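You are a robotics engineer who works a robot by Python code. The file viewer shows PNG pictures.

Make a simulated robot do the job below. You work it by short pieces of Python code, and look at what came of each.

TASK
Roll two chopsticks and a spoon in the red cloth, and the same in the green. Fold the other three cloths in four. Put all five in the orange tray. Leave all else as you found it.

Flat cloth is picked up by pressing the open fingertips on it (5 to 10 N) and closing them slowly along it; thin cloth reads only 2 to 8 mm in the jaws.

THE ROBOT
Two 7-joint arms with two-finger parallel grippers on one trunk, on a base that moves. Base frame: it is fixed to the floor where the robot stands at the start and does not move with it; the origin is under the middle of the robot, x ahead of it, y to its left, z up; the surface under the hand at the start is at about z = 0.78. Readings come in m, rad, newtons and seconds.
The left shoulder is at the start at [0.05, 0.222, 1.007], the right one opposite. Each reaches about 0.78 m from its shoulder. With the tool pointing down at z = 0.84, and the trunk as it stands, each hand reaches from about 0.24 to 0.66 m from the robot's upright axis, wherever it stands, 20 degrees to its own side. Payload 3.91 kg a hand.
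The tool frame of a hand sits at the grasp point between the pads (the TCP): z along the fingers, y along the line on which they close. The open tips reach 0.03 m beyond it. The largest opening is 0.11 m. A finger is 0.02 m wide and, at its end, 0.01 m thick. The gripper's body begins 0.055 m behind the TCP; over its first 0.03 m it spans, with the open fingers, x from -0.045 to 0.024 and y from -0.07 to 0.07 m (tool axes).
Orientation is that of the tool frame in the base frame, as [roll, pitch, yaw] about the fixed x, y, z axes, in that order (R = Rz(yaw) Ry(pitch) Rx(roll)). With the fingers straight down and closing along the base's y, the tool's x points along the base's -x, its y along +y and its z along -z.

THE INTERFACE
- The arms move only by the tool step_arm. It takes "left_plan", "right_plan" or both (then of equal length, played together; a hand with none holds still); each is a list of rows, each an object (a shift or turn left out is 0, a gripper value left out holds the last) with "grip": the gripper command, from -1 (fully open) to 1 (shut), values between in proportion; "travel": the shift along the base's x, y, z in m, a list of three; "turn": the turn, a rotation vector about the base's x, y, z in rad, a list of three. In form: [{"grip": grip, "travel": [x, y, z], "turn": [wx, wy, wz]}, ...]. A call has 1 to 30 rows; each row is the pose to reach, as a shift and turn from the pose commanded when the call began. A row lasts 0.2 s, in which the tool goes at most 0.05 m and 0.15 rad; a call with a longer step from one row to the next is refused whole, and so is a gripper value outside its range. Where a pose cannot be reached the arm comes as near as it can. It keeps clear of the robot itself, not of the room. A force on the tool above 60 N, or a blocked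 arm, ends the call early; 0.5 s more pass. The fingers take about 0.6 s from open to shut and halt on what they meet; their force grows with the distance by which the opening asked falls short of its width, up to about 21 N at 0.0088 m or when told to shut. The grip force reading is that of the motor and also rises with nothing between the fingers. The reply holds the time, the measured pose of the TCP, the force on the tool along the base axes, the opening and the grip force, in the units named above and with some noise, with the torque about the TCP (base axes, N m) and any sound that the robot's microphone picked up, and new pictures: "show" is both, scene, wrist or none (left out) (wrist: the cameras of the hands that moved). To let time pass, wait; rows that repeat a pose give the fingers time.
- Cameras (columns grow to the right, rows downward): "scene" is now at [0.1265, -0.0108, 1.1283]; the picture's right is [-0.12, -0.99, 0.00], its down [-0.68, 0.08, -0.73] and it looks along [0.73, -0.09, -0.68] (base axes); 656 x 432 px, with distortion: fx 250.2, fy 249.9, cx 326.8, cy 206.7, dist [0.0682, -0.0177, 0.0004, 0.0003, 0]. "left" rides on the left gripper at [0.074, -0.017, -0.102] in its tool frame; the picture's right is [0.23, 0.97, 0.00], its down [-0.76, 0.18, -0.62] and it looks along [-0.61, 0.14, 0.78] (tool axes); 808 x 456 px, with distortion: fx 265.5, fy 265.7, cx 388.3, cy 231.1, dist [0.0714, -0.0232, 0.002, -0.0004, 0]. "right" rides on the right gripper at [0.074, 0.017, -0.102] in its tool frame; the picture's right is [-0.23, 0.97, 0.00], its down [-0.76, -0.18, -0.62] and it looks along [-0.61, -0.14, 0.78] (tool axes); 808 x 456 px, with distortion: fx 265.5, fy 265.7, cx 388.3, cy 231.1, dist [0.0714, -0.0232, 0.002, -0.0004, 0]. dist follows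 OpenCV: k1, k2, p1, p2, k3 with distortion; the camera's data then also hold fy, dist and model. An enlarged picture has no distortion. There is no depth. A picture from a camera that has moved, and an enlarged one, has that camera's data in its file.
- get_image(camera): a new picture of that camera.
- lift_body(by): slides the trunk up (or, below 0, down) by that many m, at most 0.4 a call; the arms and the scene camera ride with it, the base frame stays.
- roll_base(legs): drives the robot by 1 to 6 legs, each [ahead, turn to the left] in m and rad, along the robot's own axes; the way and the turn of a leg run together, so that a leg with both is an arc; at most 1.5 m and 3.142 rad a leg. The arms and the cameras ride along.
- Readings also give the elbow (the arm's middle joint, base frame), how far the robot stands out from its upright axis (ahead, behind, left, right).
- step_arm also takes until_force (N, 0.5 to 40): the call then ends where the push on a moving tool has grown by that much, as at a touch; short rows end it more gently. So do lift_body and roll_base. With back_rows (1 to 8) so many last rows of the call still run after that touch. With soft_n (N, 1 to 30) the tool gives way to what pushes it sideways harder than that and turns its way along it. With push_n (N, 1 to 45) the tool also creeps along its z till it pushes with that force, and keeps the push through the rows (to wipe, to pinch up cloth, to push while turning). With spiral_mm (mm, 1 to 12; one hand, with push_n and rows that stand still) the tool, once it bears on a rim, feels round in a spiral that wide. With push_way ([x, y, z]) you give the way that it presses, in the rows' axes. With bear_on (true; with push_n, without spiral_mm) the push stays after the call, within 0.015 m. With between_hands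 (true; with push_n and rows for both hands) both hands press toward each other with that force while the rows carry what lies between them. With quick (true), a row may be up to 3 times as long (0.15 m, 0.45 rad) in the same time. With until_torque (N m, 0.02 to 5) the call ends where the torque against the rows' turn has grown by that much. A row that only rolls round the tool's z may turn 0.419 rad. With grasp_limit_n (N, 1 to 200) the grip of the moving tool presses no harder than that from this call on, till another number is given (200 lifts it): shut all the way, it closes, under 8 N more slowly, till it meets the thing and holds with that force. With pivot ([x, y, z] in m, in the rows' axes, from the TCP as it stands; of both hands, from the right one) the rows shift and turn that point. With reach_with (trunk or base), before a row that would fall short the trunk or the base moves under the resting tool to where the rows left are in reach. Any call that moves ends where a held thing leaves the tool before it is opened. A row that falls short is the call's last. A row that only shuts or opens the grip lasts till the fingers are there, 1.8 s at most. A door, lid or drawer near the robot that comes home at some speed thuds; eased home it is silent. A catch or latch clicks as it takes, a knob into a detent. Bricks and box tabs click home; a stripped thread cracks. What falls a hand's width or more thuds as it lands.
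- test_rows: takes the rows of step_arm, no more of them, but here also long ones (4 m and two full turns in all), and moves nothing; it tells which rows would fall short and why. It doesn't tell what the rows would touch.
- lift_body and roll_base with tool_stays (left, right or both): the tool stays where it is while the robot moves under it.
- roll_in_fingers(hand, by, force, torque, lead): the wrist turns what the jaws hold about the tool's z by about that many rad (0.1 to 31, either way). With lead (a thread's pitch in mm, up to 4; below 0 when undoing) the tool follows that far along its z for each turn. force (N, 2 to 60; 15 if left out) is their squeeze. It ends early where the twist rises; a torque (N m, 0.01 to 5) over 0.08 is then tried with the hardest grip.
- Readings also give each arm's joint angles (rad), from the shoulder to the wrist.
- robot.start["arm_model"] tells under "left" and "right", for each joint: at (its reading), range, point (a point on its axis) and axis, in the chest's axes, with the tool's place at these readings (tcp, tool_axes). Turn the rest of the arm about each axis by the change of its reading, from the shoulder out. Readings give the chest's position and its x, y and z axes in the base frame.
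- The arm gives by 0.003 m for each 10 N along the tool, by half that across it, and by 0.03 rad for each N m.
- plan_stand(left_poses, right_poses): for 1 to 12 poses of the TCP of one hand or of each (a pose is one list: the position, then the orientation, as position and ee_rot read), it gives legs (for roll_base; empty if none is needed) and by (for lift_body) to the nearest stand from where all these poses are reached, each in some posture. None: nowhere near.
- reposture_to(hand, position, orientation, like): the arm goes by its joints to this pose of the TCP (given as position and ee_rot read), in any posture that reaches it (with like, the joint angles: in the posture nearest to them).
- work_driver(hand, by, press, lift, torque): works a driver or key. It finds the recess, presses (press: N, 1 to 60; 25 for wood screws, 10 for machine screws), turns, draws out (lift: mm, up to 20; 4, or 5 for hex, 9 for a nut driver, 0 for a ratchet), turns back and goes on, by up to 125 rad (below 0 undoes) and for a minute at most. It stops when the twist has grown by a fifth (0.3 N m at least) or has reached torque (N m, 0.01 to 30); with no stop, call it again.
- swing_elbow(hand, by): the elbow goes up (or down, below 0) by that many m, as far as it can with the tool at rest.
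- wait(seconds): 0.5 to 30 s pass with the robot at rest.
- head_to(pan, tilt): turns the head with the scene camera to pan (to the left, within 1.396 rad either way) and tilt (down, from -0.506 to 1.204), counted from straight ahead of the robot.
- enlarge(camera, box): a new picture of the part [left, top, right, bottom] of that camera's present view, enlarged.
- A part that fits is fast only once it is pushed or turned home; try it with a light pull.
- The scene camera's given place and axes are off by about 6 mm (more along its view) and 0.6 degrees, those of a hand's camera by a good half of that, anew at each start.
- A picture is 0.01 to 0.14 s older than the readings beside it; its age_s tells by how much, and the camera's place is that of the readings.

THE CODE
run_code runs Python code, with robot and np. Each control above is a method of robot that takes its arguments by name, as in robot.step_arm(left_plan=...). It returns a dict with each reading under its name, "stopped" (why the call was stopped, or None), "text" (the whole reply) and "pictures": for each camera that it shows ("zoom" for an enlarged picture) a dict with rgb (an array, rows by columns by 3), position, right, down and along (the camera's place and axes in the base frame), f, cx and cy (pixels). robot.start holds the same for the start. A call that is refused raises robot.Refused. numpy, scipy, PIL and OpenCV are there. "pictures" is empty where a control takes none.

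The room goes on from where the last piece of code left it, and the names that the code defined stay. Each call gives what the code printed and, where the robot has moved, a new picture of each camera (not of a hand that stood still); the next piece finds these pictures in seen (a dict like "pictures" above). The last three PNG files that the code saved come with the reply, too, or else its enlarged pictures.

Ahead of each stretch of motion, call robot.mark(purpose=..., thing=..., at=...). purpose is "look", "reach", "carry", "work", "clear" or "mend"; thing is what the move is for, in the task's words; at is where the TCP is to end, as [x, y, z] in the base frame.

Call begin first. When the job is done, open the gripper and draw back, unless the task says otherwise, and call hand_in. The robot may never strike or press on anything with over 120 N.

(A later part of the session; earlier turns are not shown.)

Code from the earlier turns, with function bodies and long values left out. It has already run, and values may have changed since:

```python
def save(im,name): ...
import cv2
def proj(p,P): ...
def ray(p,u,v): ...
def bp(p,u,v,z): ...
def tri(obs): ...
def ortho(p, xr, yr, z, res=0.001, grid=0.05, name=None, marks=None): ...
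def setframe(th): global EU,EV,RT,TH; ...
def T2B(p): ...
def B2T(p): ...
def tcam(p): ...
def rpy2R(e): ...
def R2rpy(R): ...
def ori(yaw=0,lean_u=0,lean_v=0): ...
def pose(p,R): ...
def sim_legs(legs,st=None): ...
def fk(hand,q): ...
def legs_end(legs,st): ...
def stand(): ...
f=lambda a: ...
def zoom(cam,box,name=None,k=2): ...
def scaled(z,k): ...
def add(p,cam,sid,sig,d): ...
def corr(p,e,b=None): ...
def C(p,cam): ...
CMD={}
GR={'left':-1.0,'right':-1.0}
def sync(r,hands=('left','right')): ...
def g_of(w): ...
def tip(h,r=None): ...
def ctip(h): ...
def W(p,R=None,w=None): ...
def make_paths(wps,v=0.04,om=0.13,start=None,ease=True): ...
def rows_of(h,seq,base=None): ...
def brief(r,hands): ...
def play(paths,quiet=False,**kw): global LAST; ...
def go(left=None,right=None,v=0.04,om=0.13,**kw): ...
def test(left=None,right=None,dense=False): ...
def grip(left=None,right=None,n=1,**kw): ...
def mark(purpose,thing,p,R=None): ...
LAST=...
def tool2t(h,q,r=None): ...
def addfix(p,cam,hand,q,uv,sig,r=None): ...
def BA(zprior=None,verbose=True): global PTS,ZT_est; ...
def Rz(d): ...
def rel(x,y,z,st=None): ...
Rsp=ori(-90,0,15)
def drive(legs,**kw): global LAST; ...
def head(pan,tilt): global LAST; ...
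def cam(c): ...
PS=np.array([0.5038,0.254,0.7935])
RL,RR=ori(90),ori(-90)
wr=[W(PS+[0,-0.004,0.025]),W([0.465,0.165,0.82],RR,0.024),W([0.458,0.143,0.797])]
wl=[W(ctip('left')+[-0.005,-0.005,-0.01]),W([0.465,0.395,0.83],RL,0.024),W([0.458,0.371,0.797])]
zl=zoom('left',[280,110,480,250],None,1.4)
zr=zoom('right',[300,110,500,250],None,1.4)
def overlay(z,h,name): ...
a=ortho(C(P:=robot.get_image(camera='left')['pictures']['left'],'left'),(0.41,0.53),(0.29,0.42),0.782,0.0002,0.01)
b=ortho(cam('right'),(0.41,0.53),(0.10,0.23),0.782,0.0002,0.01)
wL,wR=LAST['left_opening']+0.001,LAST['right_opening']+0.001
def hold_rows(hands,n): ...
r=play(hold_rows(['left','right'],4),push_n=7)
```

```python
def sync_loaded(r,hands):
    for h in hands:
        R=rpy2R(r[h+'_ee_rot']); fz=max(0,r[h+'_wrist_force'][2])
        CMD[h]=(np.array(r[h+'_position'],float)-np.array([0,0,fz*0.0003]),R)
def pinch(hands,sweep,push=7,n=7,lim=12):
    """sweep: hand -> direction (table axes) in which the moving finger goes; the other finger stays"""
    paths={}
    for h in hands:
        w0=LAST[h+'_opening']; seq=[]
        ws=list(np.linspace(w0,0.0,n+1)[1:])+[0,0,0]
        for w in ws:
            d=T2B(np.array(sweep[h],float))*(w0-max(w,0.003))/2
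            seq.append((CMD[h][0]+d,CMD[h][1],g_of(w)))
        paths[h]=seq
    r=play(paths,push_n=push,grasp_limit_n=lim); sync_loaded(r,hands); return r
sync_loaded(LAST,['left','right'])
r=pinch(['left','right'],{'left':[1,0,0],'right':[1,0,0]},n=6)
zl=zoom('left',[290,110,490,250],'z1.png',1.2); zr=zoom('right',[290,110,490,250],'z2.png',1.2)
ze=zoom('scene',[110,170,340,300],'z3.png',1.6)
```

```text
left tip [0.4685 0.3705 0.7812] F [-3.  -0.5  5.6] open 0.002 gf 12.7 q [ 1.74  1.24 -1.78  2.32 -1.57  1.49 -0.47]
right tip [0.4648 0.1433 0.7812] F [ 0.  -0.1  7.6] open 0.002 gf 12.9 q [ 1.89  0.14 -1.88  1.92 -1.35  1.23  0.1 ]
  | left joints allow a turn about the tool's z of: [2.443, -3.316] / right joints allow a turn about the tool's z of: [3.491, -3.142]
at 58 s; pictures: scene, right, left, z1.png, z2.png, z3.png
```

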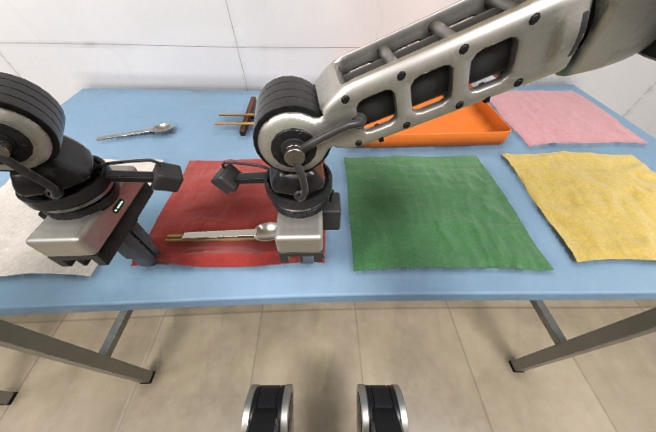

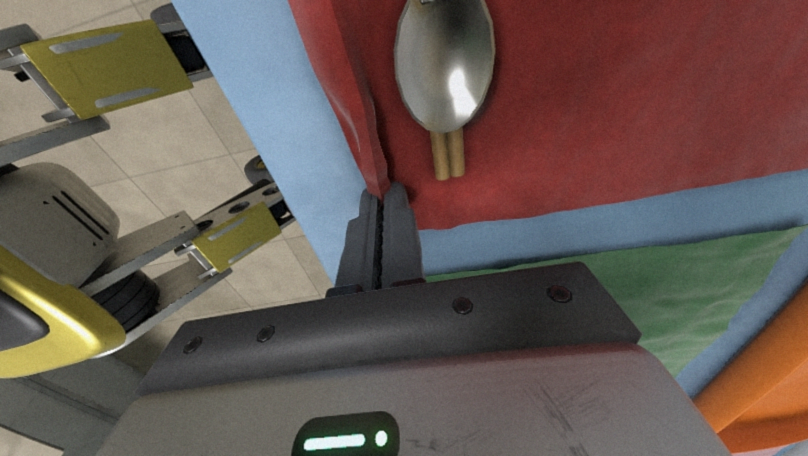

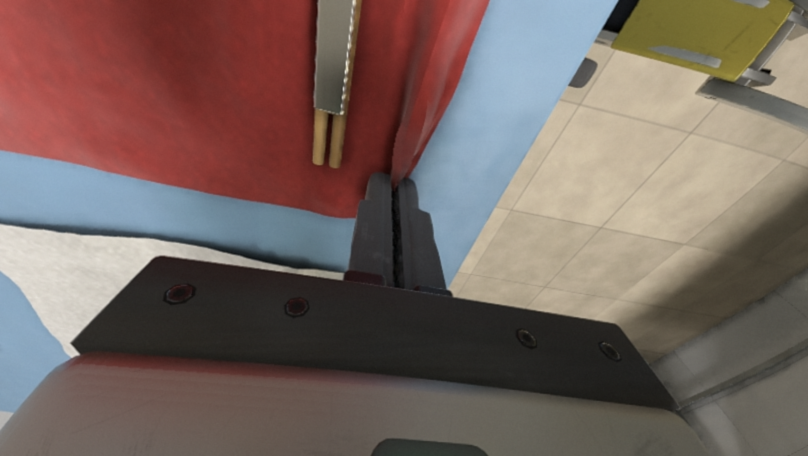

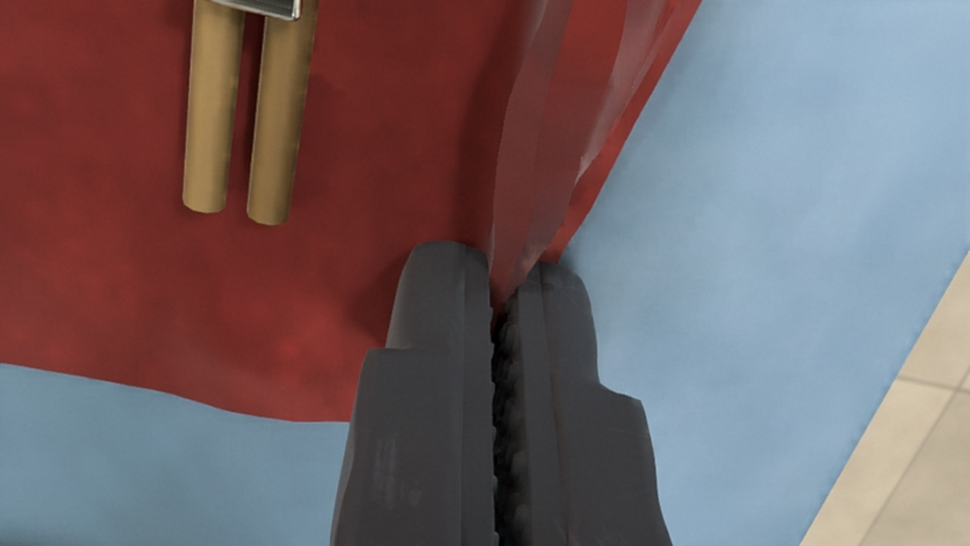

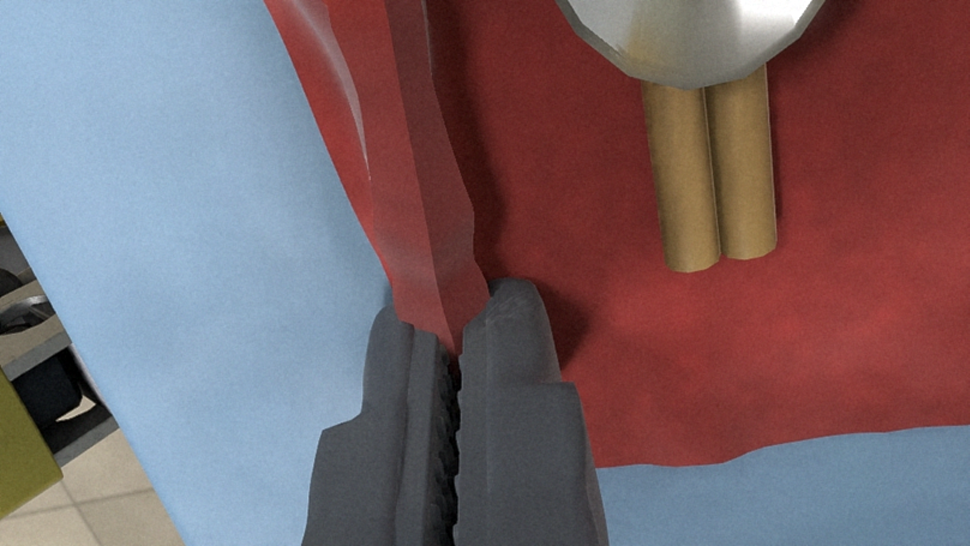

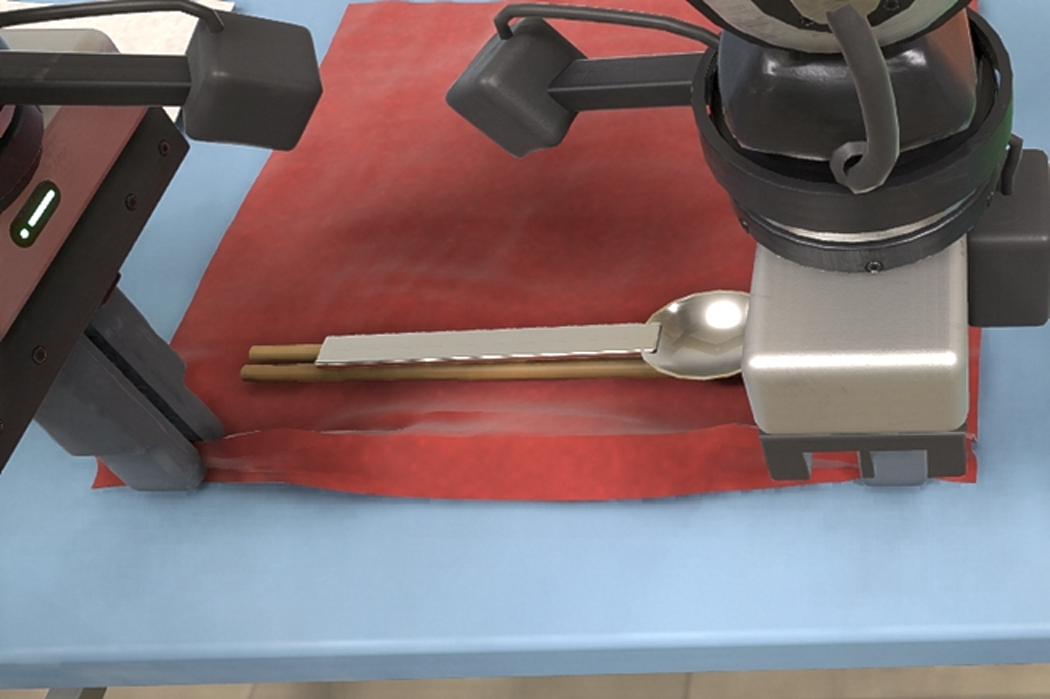

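```python
def arc2(pts,vl,vr,yl=90,yr=-90):
    """pts: (u,z,lean_u) -> waypoint lists for both hands"""
    return [W([u,vl,z],ori(yl,le)) for u,z,le in pts],[W([u,vr,z],ori(yr,le)) for u,z,le in pts]
wl,wr=arc2([(0.470,0.793,-5),(0.481,0.807,-18),(0.496,0.812,-32),(0.508,0.808,-42)],0.3705,0.1435)
if test(left=wl,right=wr):
    mark('work','red cloth',wr[-1][0],wr[-1][1])
    r=go(left=wl,right=wr,v=0.008,om=0.1)
    ze=zoom('scene',[110,170,340,300],'z3.png',1.6)
```

```text
every row is in reach
left tip [0.5081 0.3709 0.8069] F [-0.1  1.8  2.4] open 0.002 gf 11.9 q [ 1.69  0.78 -1.88  1.48 -0.98  1.92 -0.83]
right tip [0.5084 0.1429 0.8075] F [1.1 0.9 0.4] open 0.002 gf 13.2 q [ 1.6   0.01 -1.77  1.05 -0.82  1.81 -0.53]
  | left joints allow a turn about the tool's z of: [2.094, -4.014] / right joints allow a turn about the tool's z of: [3.84, -2.618]
at 61 s; pictures: scene, right, left, z3.png
```

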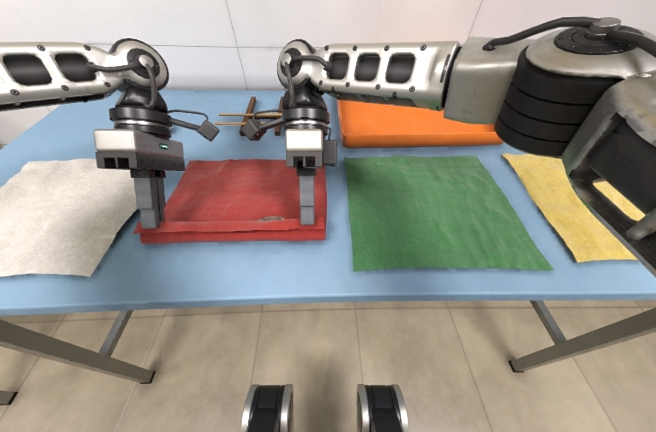

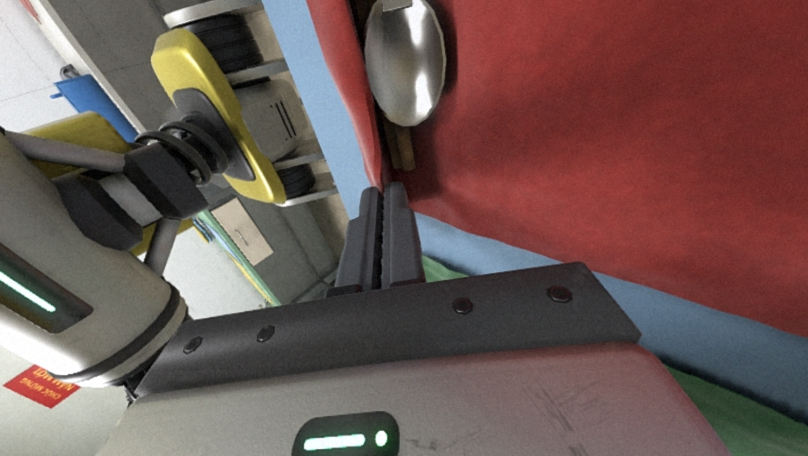

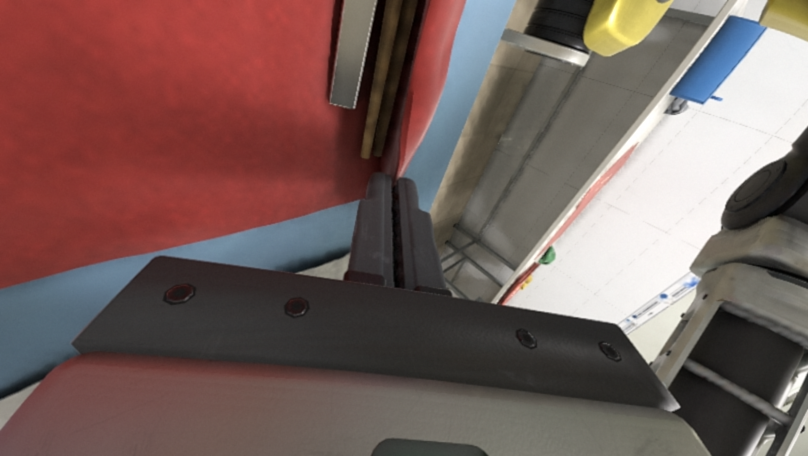

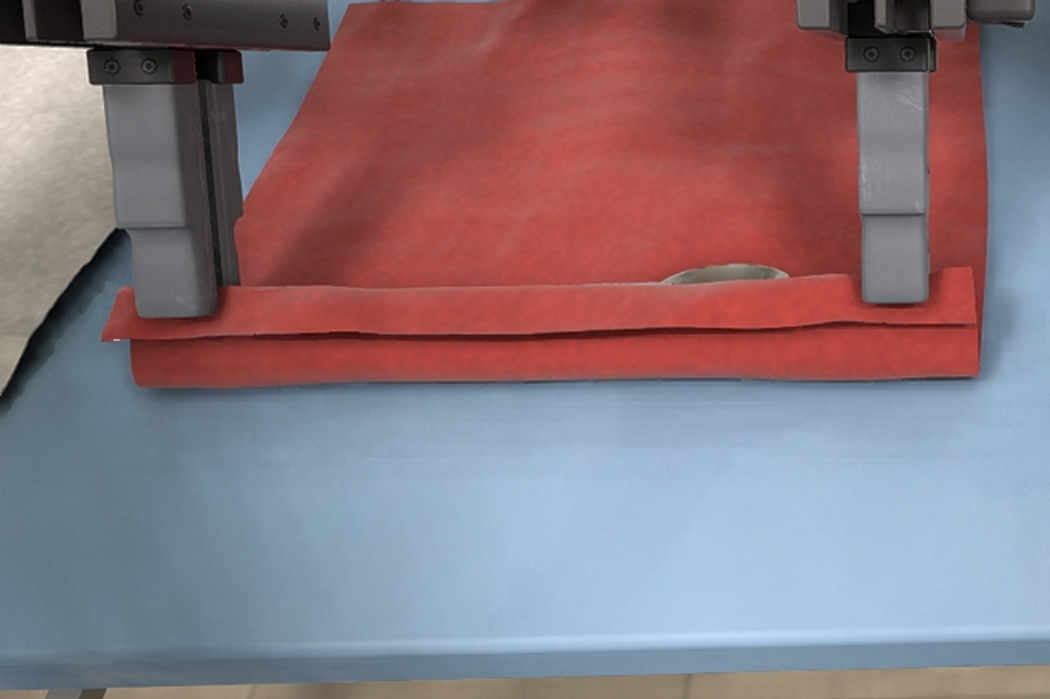

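```python
def both_ortho(ur,vl,vr,z,name,res=0.0002):
    a=ortho(cam('left'),ur,vl,z,res,0.01); b=ortho(cam('right'),ur,vr,z,res,0.01); save(np.hstack([a,b]),name)
both_ortho((0.46,0.58),(0.28,0.41),(0.10,0.24),0.786,'o1.png')
zl=zoom('left',[280,0,500,220],'z1.png',1.4); zr=zoom('right',[290,0,510,220],'z2.png',1.4)
```

```text
at 61 s; pictures: o1.png, z1.png, z2.png
```

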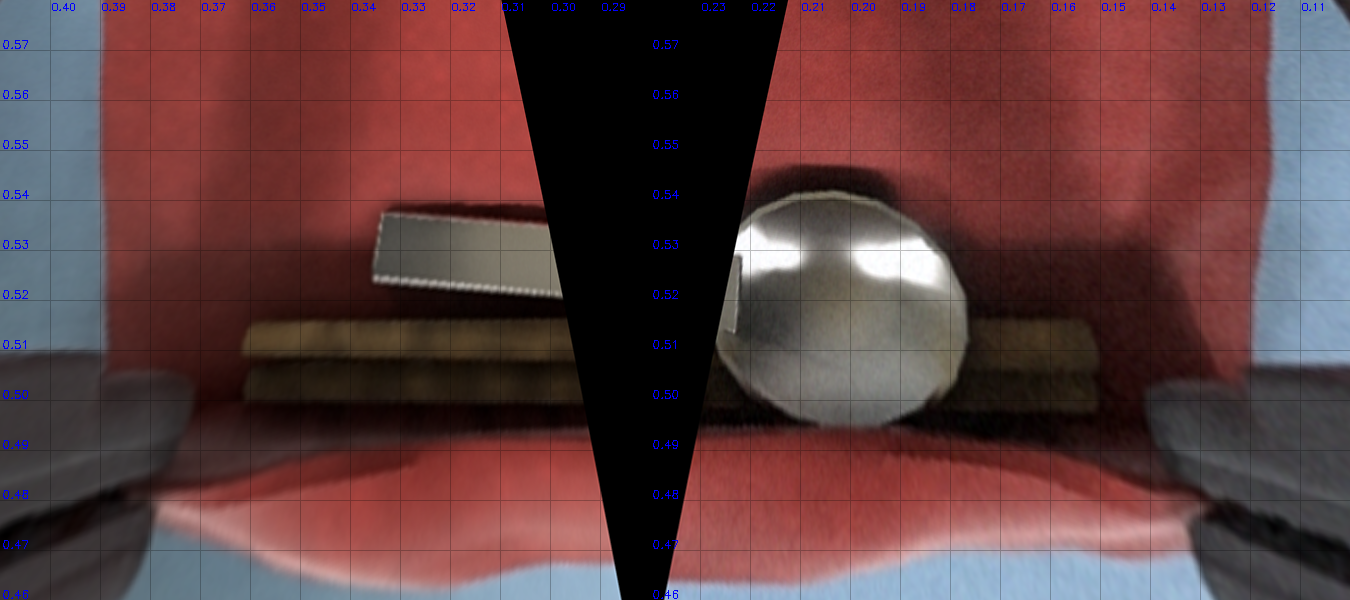

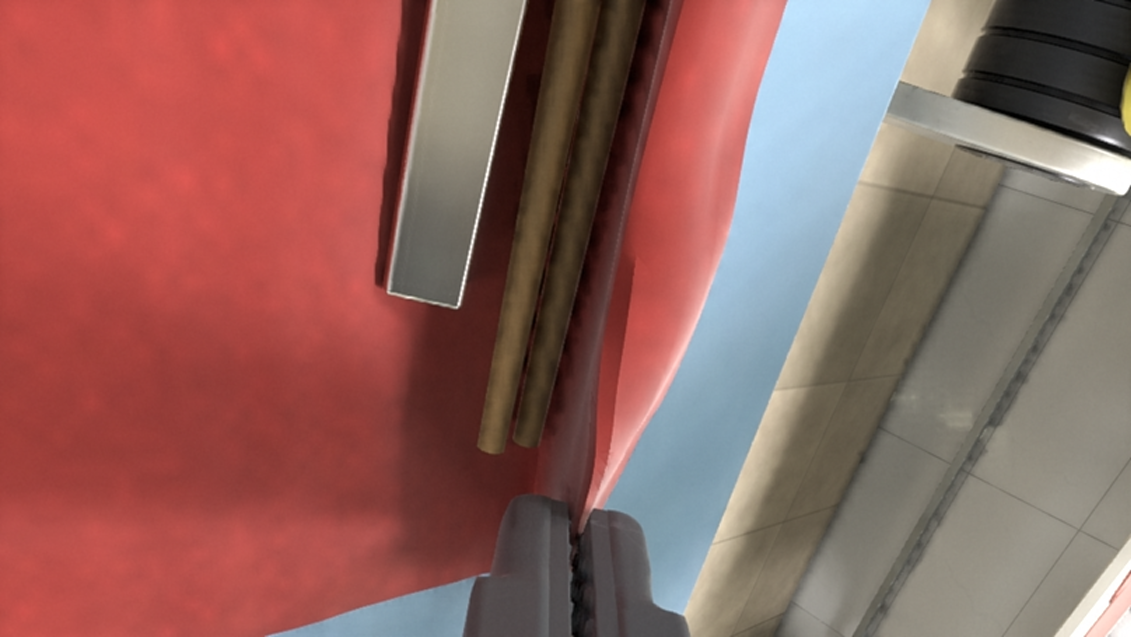

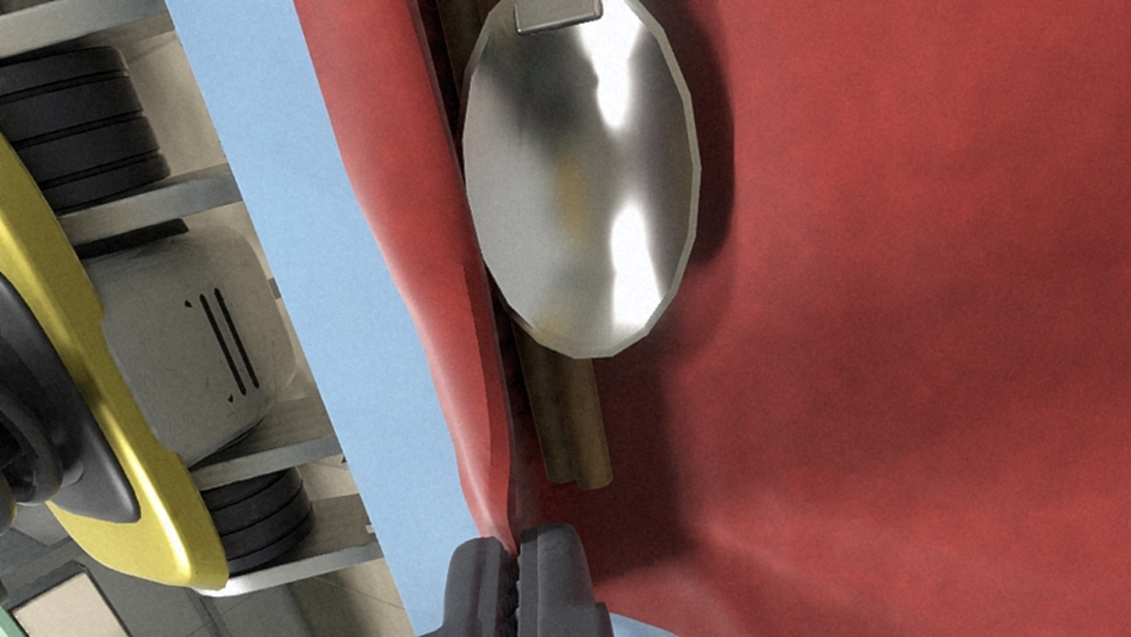

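```python
wl,wr=arc2([(0.522,0.808,-43),(0.538,0.804,-43)],0.3705,0.1435)
if test(left=wl,right=wr):
    r=go(left=wl,right=wr,v=0.005,om=0.1)
    both_ortho((0.48,0.60),(0.28,0.41),(0.10,0.24),0.786,'o1.png')
    ze=zoom('scene',[110,150,340,280],'z3.png',1.6)
```

```text
every row is in reach
left tip [0.5388 0.3708 0.8032] F [-0.1  2.1  1.3] open 0.002 gf 12.3 q [ 1.75  0.66 -2.03  1.29 -0.92  1.92 -0.97]
right tip [0.5387 0.1428 0.8039] F [ 0.8 -0.8  1. ] open 0.002 gf 13.6 q [ 1.57 -0.1  -1.78  0.78 -0.84  1.92 -0.66]
  | left joints allow a turn about the tool's z of: [2.094, -4.189] / right joints allow a turn about the tool's z of: [3.84, -2.269]
at 63 s; pictures: scene, right, left, o1.png, z3.png
```

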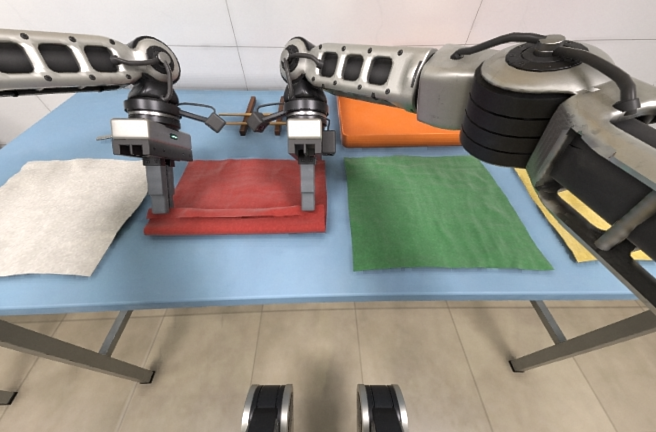

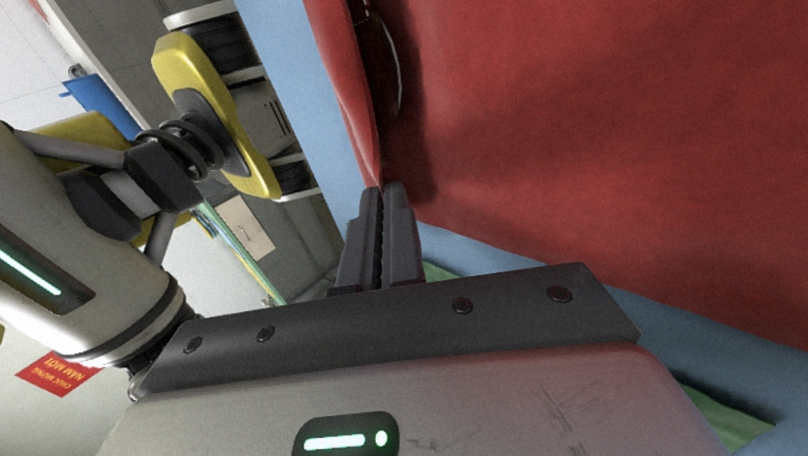

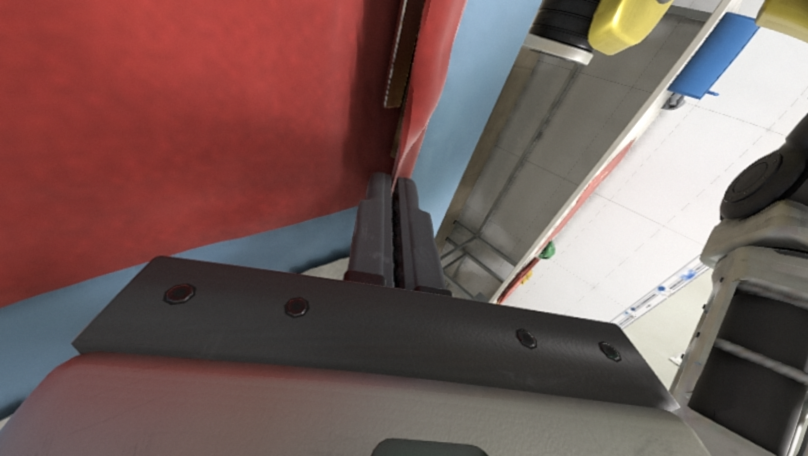

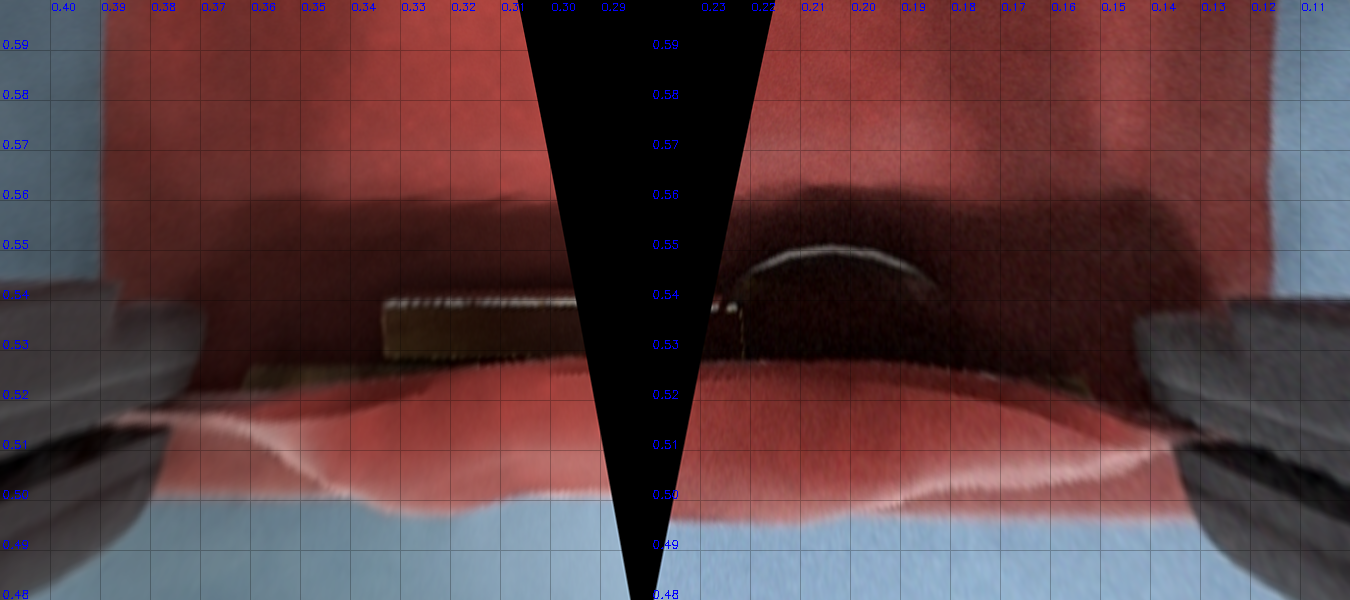

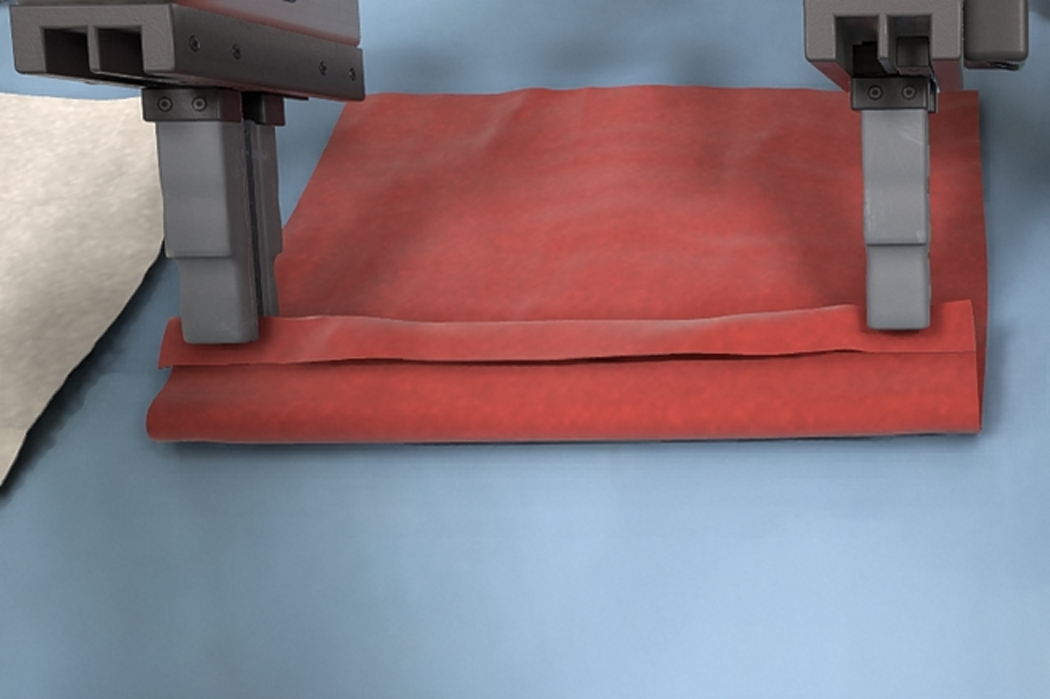

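```python
def release_leaned(hands,w=0.026,out=0.035):
    wps={}
    for h in hands:
        R=RT.T@CMD[h][1]; y=R[:,1]*np.sign(R[2,1]); z=R[:,2]; p=ctip(h)
        wps[h]=[W(p+y*(w-0.002)/2*0.8,None,w),W(p+y*(w-0.002)/2*0.8-z*out)]
    return wps
wp=release_leaned(['left','right'])
mark('clear','red cloth',wp['right'][-1][0],CMD['right'][1])
if test(**wp):
    r=go(**wp,v=[0.003,0.01])
    ze=zoom('scene',[110,150,340,280],'z3.png',1.6)
    both_ortho((0.48,0.60),(0.28,0.41),(0.10,0.24),0.786,'o1.png')
```

```text
every row is in reach
left tip [0.5552 0.3705 0.8351] F [-0.9  1.6  0.7] open 0.026 gf 0.0 q [ 1.79  0.62 -2.01  1.19 -0.9   2.   -0.99]
right tip [0.5553 0.1427 0.8355] F [ 0.1  0.3 -0.3] open 0.026 gf 0.1 q [ 1.64 -0.17 -1.86  0.62 -0.75  2.   -0.74]
  | left joints allow a turn about the tool's z of: [1.92, -4.189] / right joints allow a turn about the tool's z of: [3.84, -2.269]
at 65 s; pictures: scene, right, left, z3.png, o1.png
```

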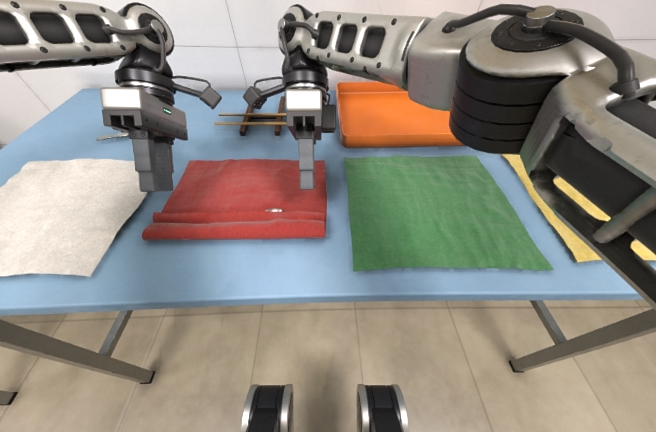

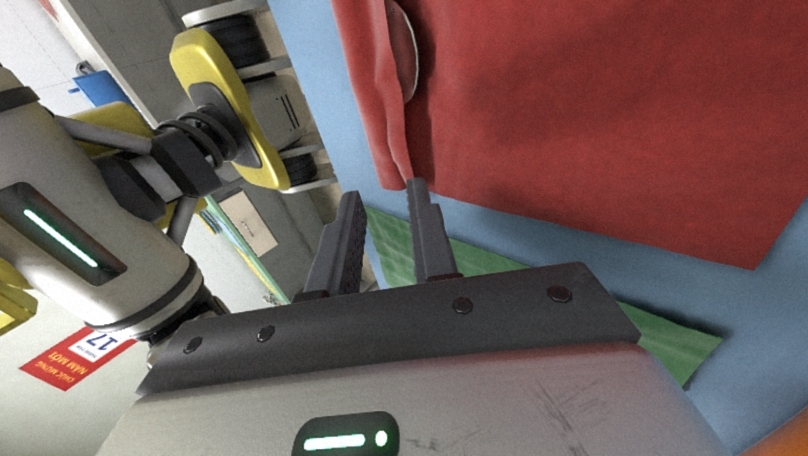

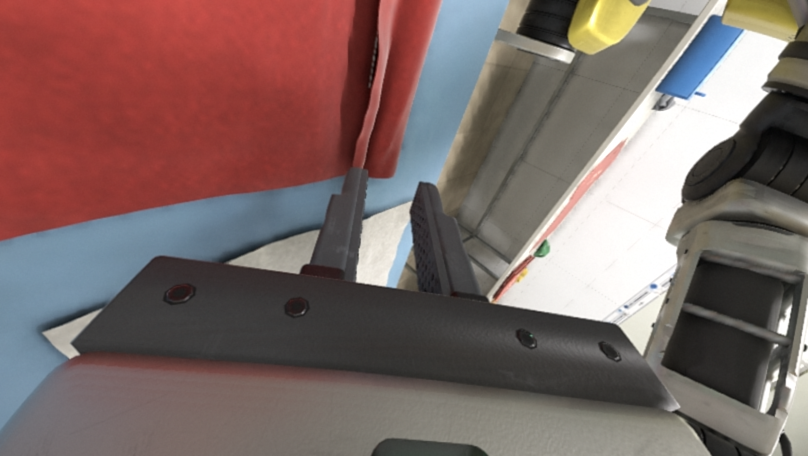

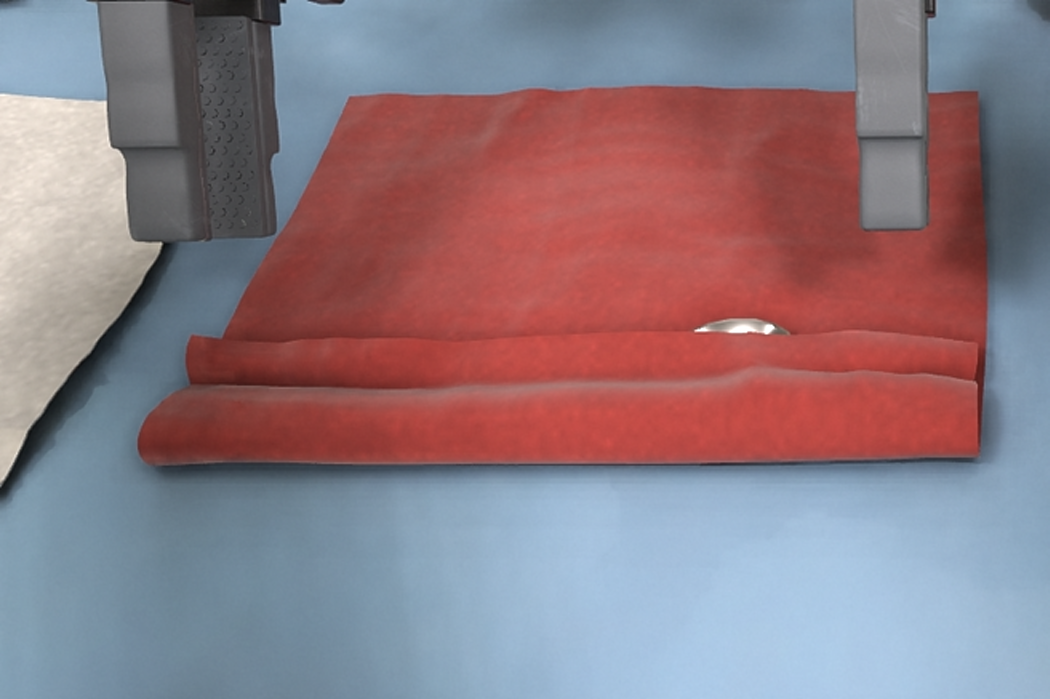

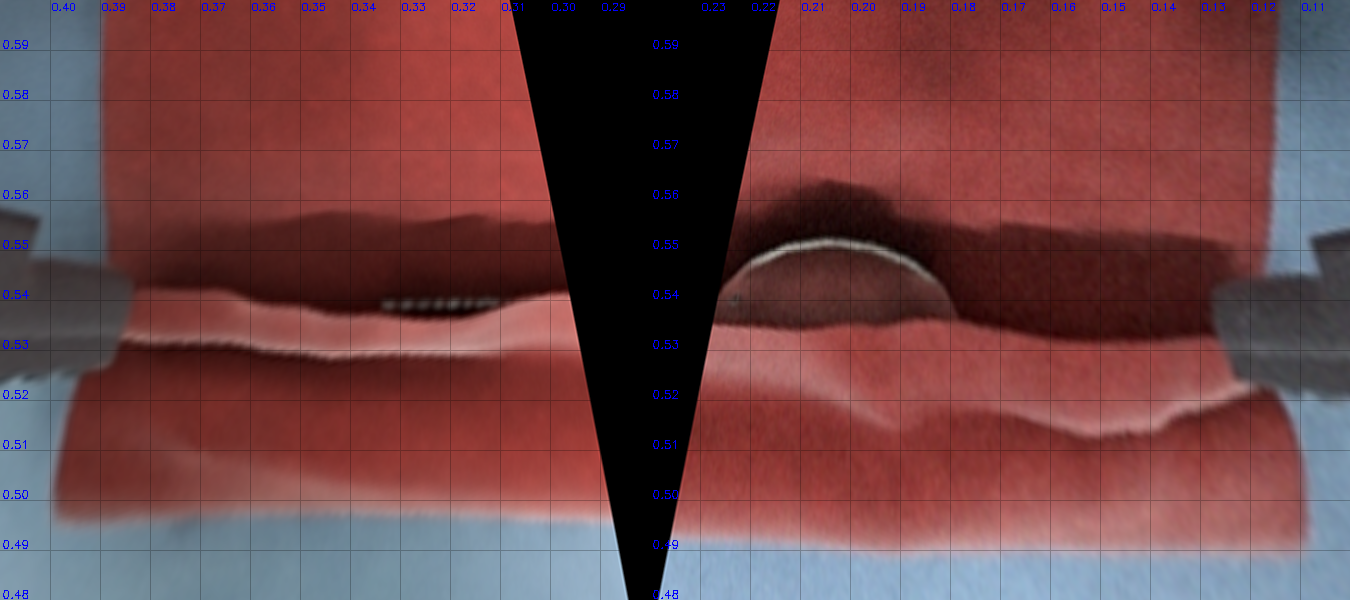

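```python
zl=zoom('left',[290,60,450,200],'z1.png',1.4); zr=zoom('right',[320,60,480,220],'z2.png',1.4)
ze=zoom('scene',[130,195,210,250],'z3.png',1.6)
```

```text
at 65 s; pictures: z1.png, z2.png, z3.png
```

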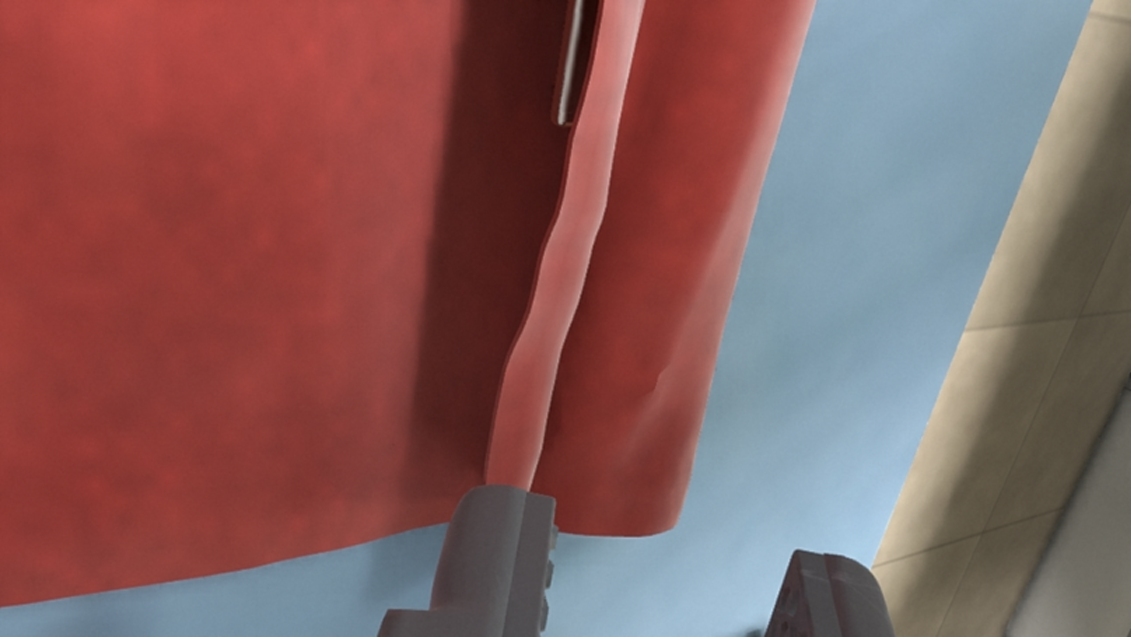

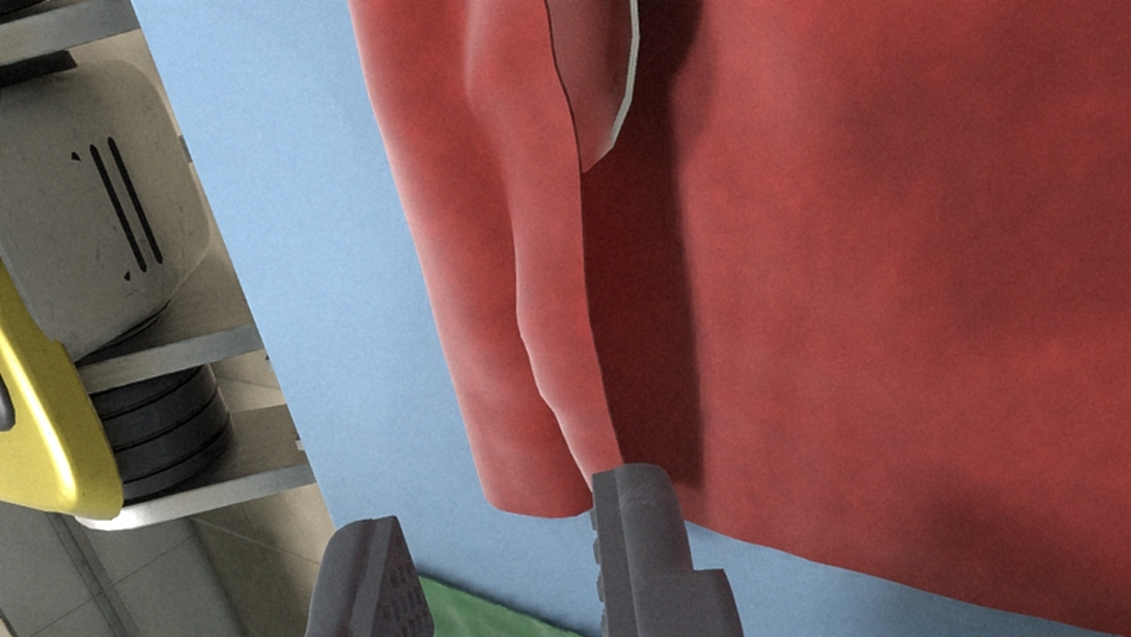

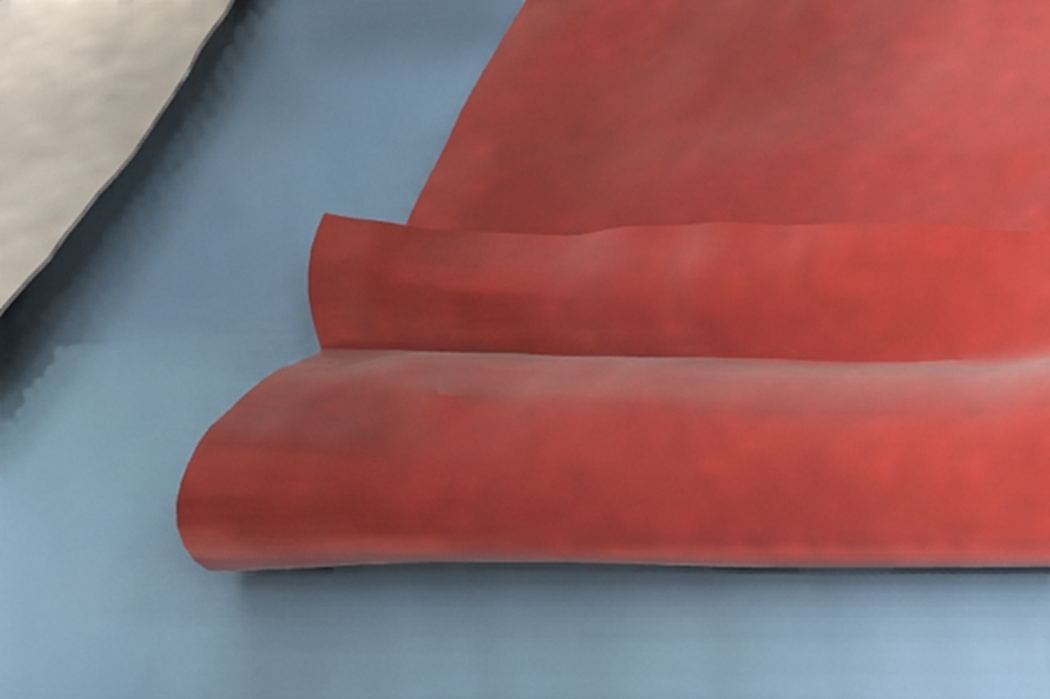

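```python
wl=[W([0.65,0.371,0.825],ori(90,-15),0.021),W([0.688,0.371,0.795],ori(90,-2.5))]
wr=[W([0.65,0.143,0.825],ori(-90,-15),0.021),W([0.686,0.143,0.795],ori(-90,-2.5))]
if test(left=wl+[W([0.69,0.371,0.781])],right=wr+[W([0.69,0.143,0.781])]):
    mark('reach','far edge of the red cloth',[0.688,0.143,0.781],wr[-1][1])
    r=go(left=wl,right=wr,v=[0.03,0.02])
    both_ortho((0.63,0.73),(0.29,0.42),(0.10,0.23),0.781,'o1.png')
    ortho(cam('scene'),(0.42,0.73),(0.08,0.43),0.781,0.0004,0.02,'o2.png')
```

```text
every row is in reach
left tip [0.6887 0.3712 0.7941] F [-0.4 -0.2  1. ] open 0.0199 gf 0.0 q [ 1.82  0.64 -1.99  1.24 -1.27  1.43 -1.03]
right tip [0.6861 0.1422 0.7941] F [1.  0.7 1.9] open 0.0199 gf 0.0 q [ 1.74 -0.15 -1.98  0.72 -1.09  1.46 -0.81]
  | left joints allow a turn about the tool's z of: [1.92, -4.189] / right joints allow a turn about the tool's z of: [3.84, -2.094]
at 67 s; pictures: scene, right, left, o1.png, o2.png
```

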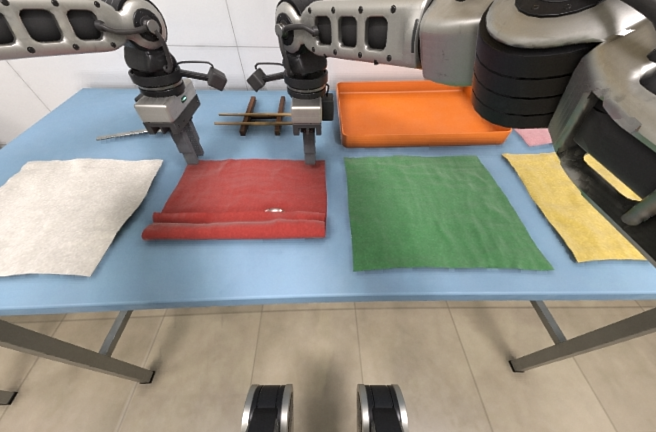

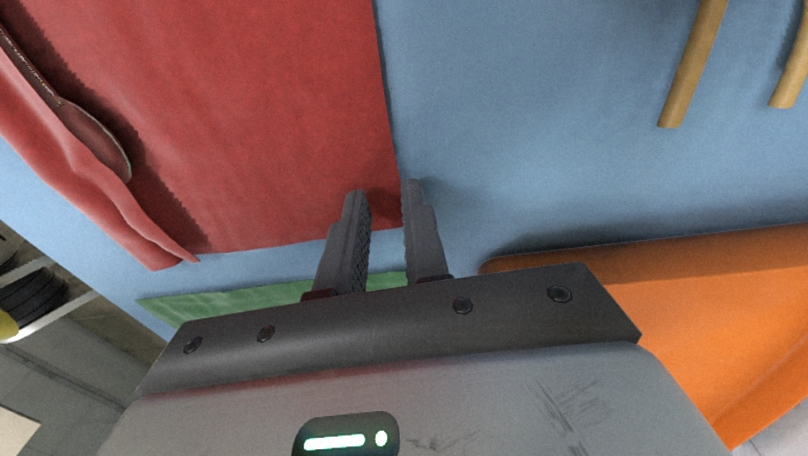

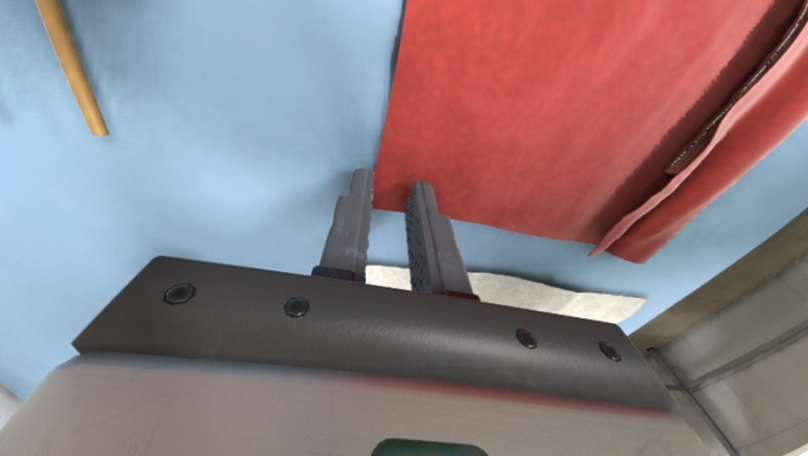

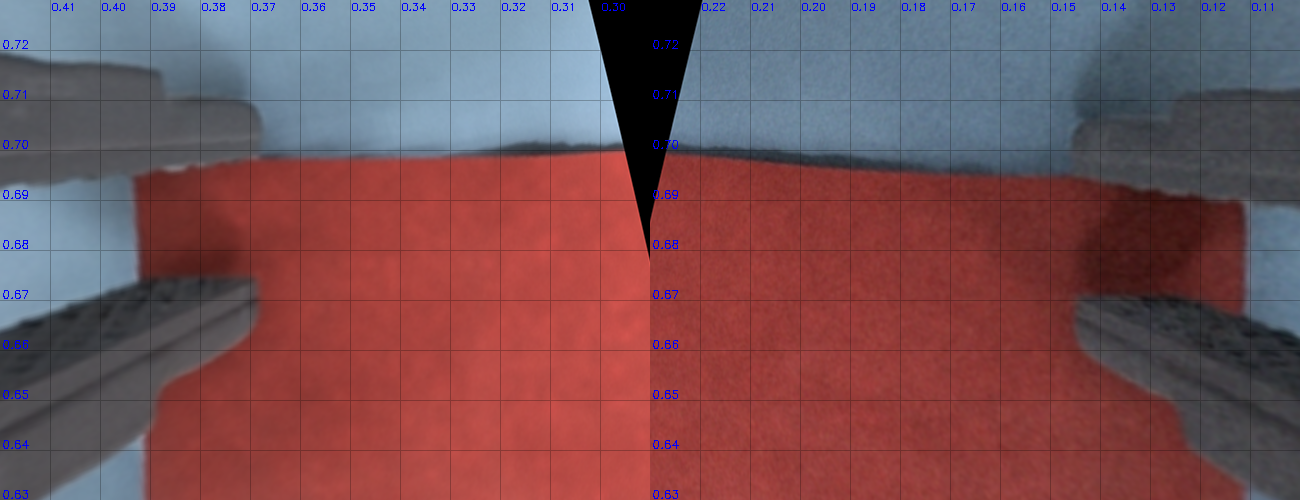

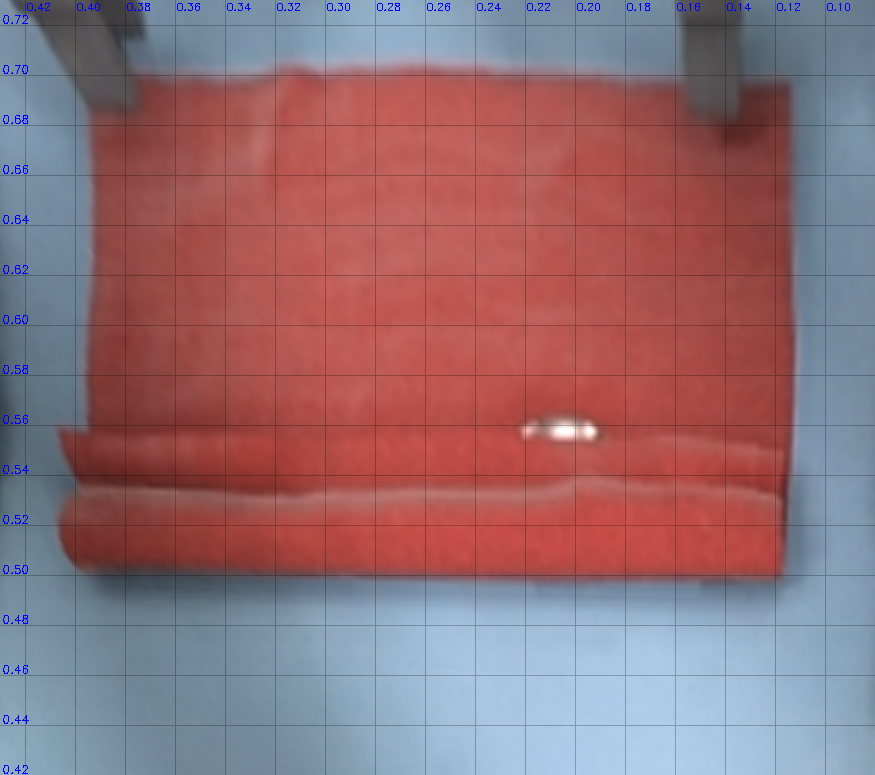

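```python
sc_=cam('scene');l_=cam('left');r_=cam('right')
print(tri([(sc_,153,212),(l_,589,256)]),tri([(sc_,326,213),(r_,198,262)]))
r=go(left=[W([0.6895,0.371,0.7812])],right=[W([0.6865,0.143,0.7812])],v=0.01)
mark('work','far edge of the red cloth',[0.68,0.143,0.781],CMD['right'][1])
r=play(hold_rows(['left','right'],3),push_n=6); sync_loaded(r,['left','right'])
r=pinch(['left','right'],{'left':[-1,0,0],'right':[-1,0,0]},push=6,n=5)
zl=zoom('left',[290,110,490,250],'z1.png',1.0); zr=zoom('right',[290,110,490,250],'z2.png',1.0)
```

```text
(array([0.54596713, 0.39441975, 0.79474394]), array([0.001, 0.001])) (array([0.53930791, 0.11495863, 0.79228903]), array([0.0008, 0.0008]))
left tip [0.6899 0.3714 0.781 ] F [-0.1  0.3  2.6] open 0.0199 gf 0.0 q [ 1.79  0.64 -1.99  1.23 -1.28  1.4  -1.03]
right tip [0.6862 0.1422 0.781 ] F [ 1.2 -1.6  1.5] open 0.0199 gf 0.0 q [ 1.72 -0.15 -1.99  0.71 -1.1   1.44 -0.81]
  | left joints allow a turn about the tool's z of: [1.92, -4.189] / right joints allow a turn about the tool's z of: [3.84, -2.094]
left tip [0.6899 0.3714 0.7809] F [-0.6  0.7  6.4] open 0.0199 gf 0.1 q [ 1.79  0.64 -1.99  1.23 -1.28  1.4  -1.03]
right tip [0.6863 0.1423 0.7809] F [ 0.9 -1.8  6.4] open 0.0199 gf 0.0 q [ 1.71 -0.15 -1.99  0.71 -1.11  1.43 -0.81]
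  | left joints allow a turn about the tool's z of: [1.92, -4.189] / right joints allow a turn about the tool's z of: [3.84, -2.094]
left tip [0.6813 0.3709 0.781 ] F [0.7 0.7 6.4] open 0.0022 gf 12.9 q [ 1.8   0.66 -2.    1.28 -1.29  1.4  -1.  ]
right tip [0.6785 0.1426 0.7809] F [2.3 0.4 6.4] open 0.0022 gf 13.0 q [ 1.73 -0.12 -1.99  0.79 -1.11  1.41 -0.77]
  | left joints allow a turn about the tool's z of: [1.92, -4.014] / right joints allow a turn about the tool's z of: [3.84, -2.269]
at 71 s; pictures: scene, right, left, z1.png, z2.png
```

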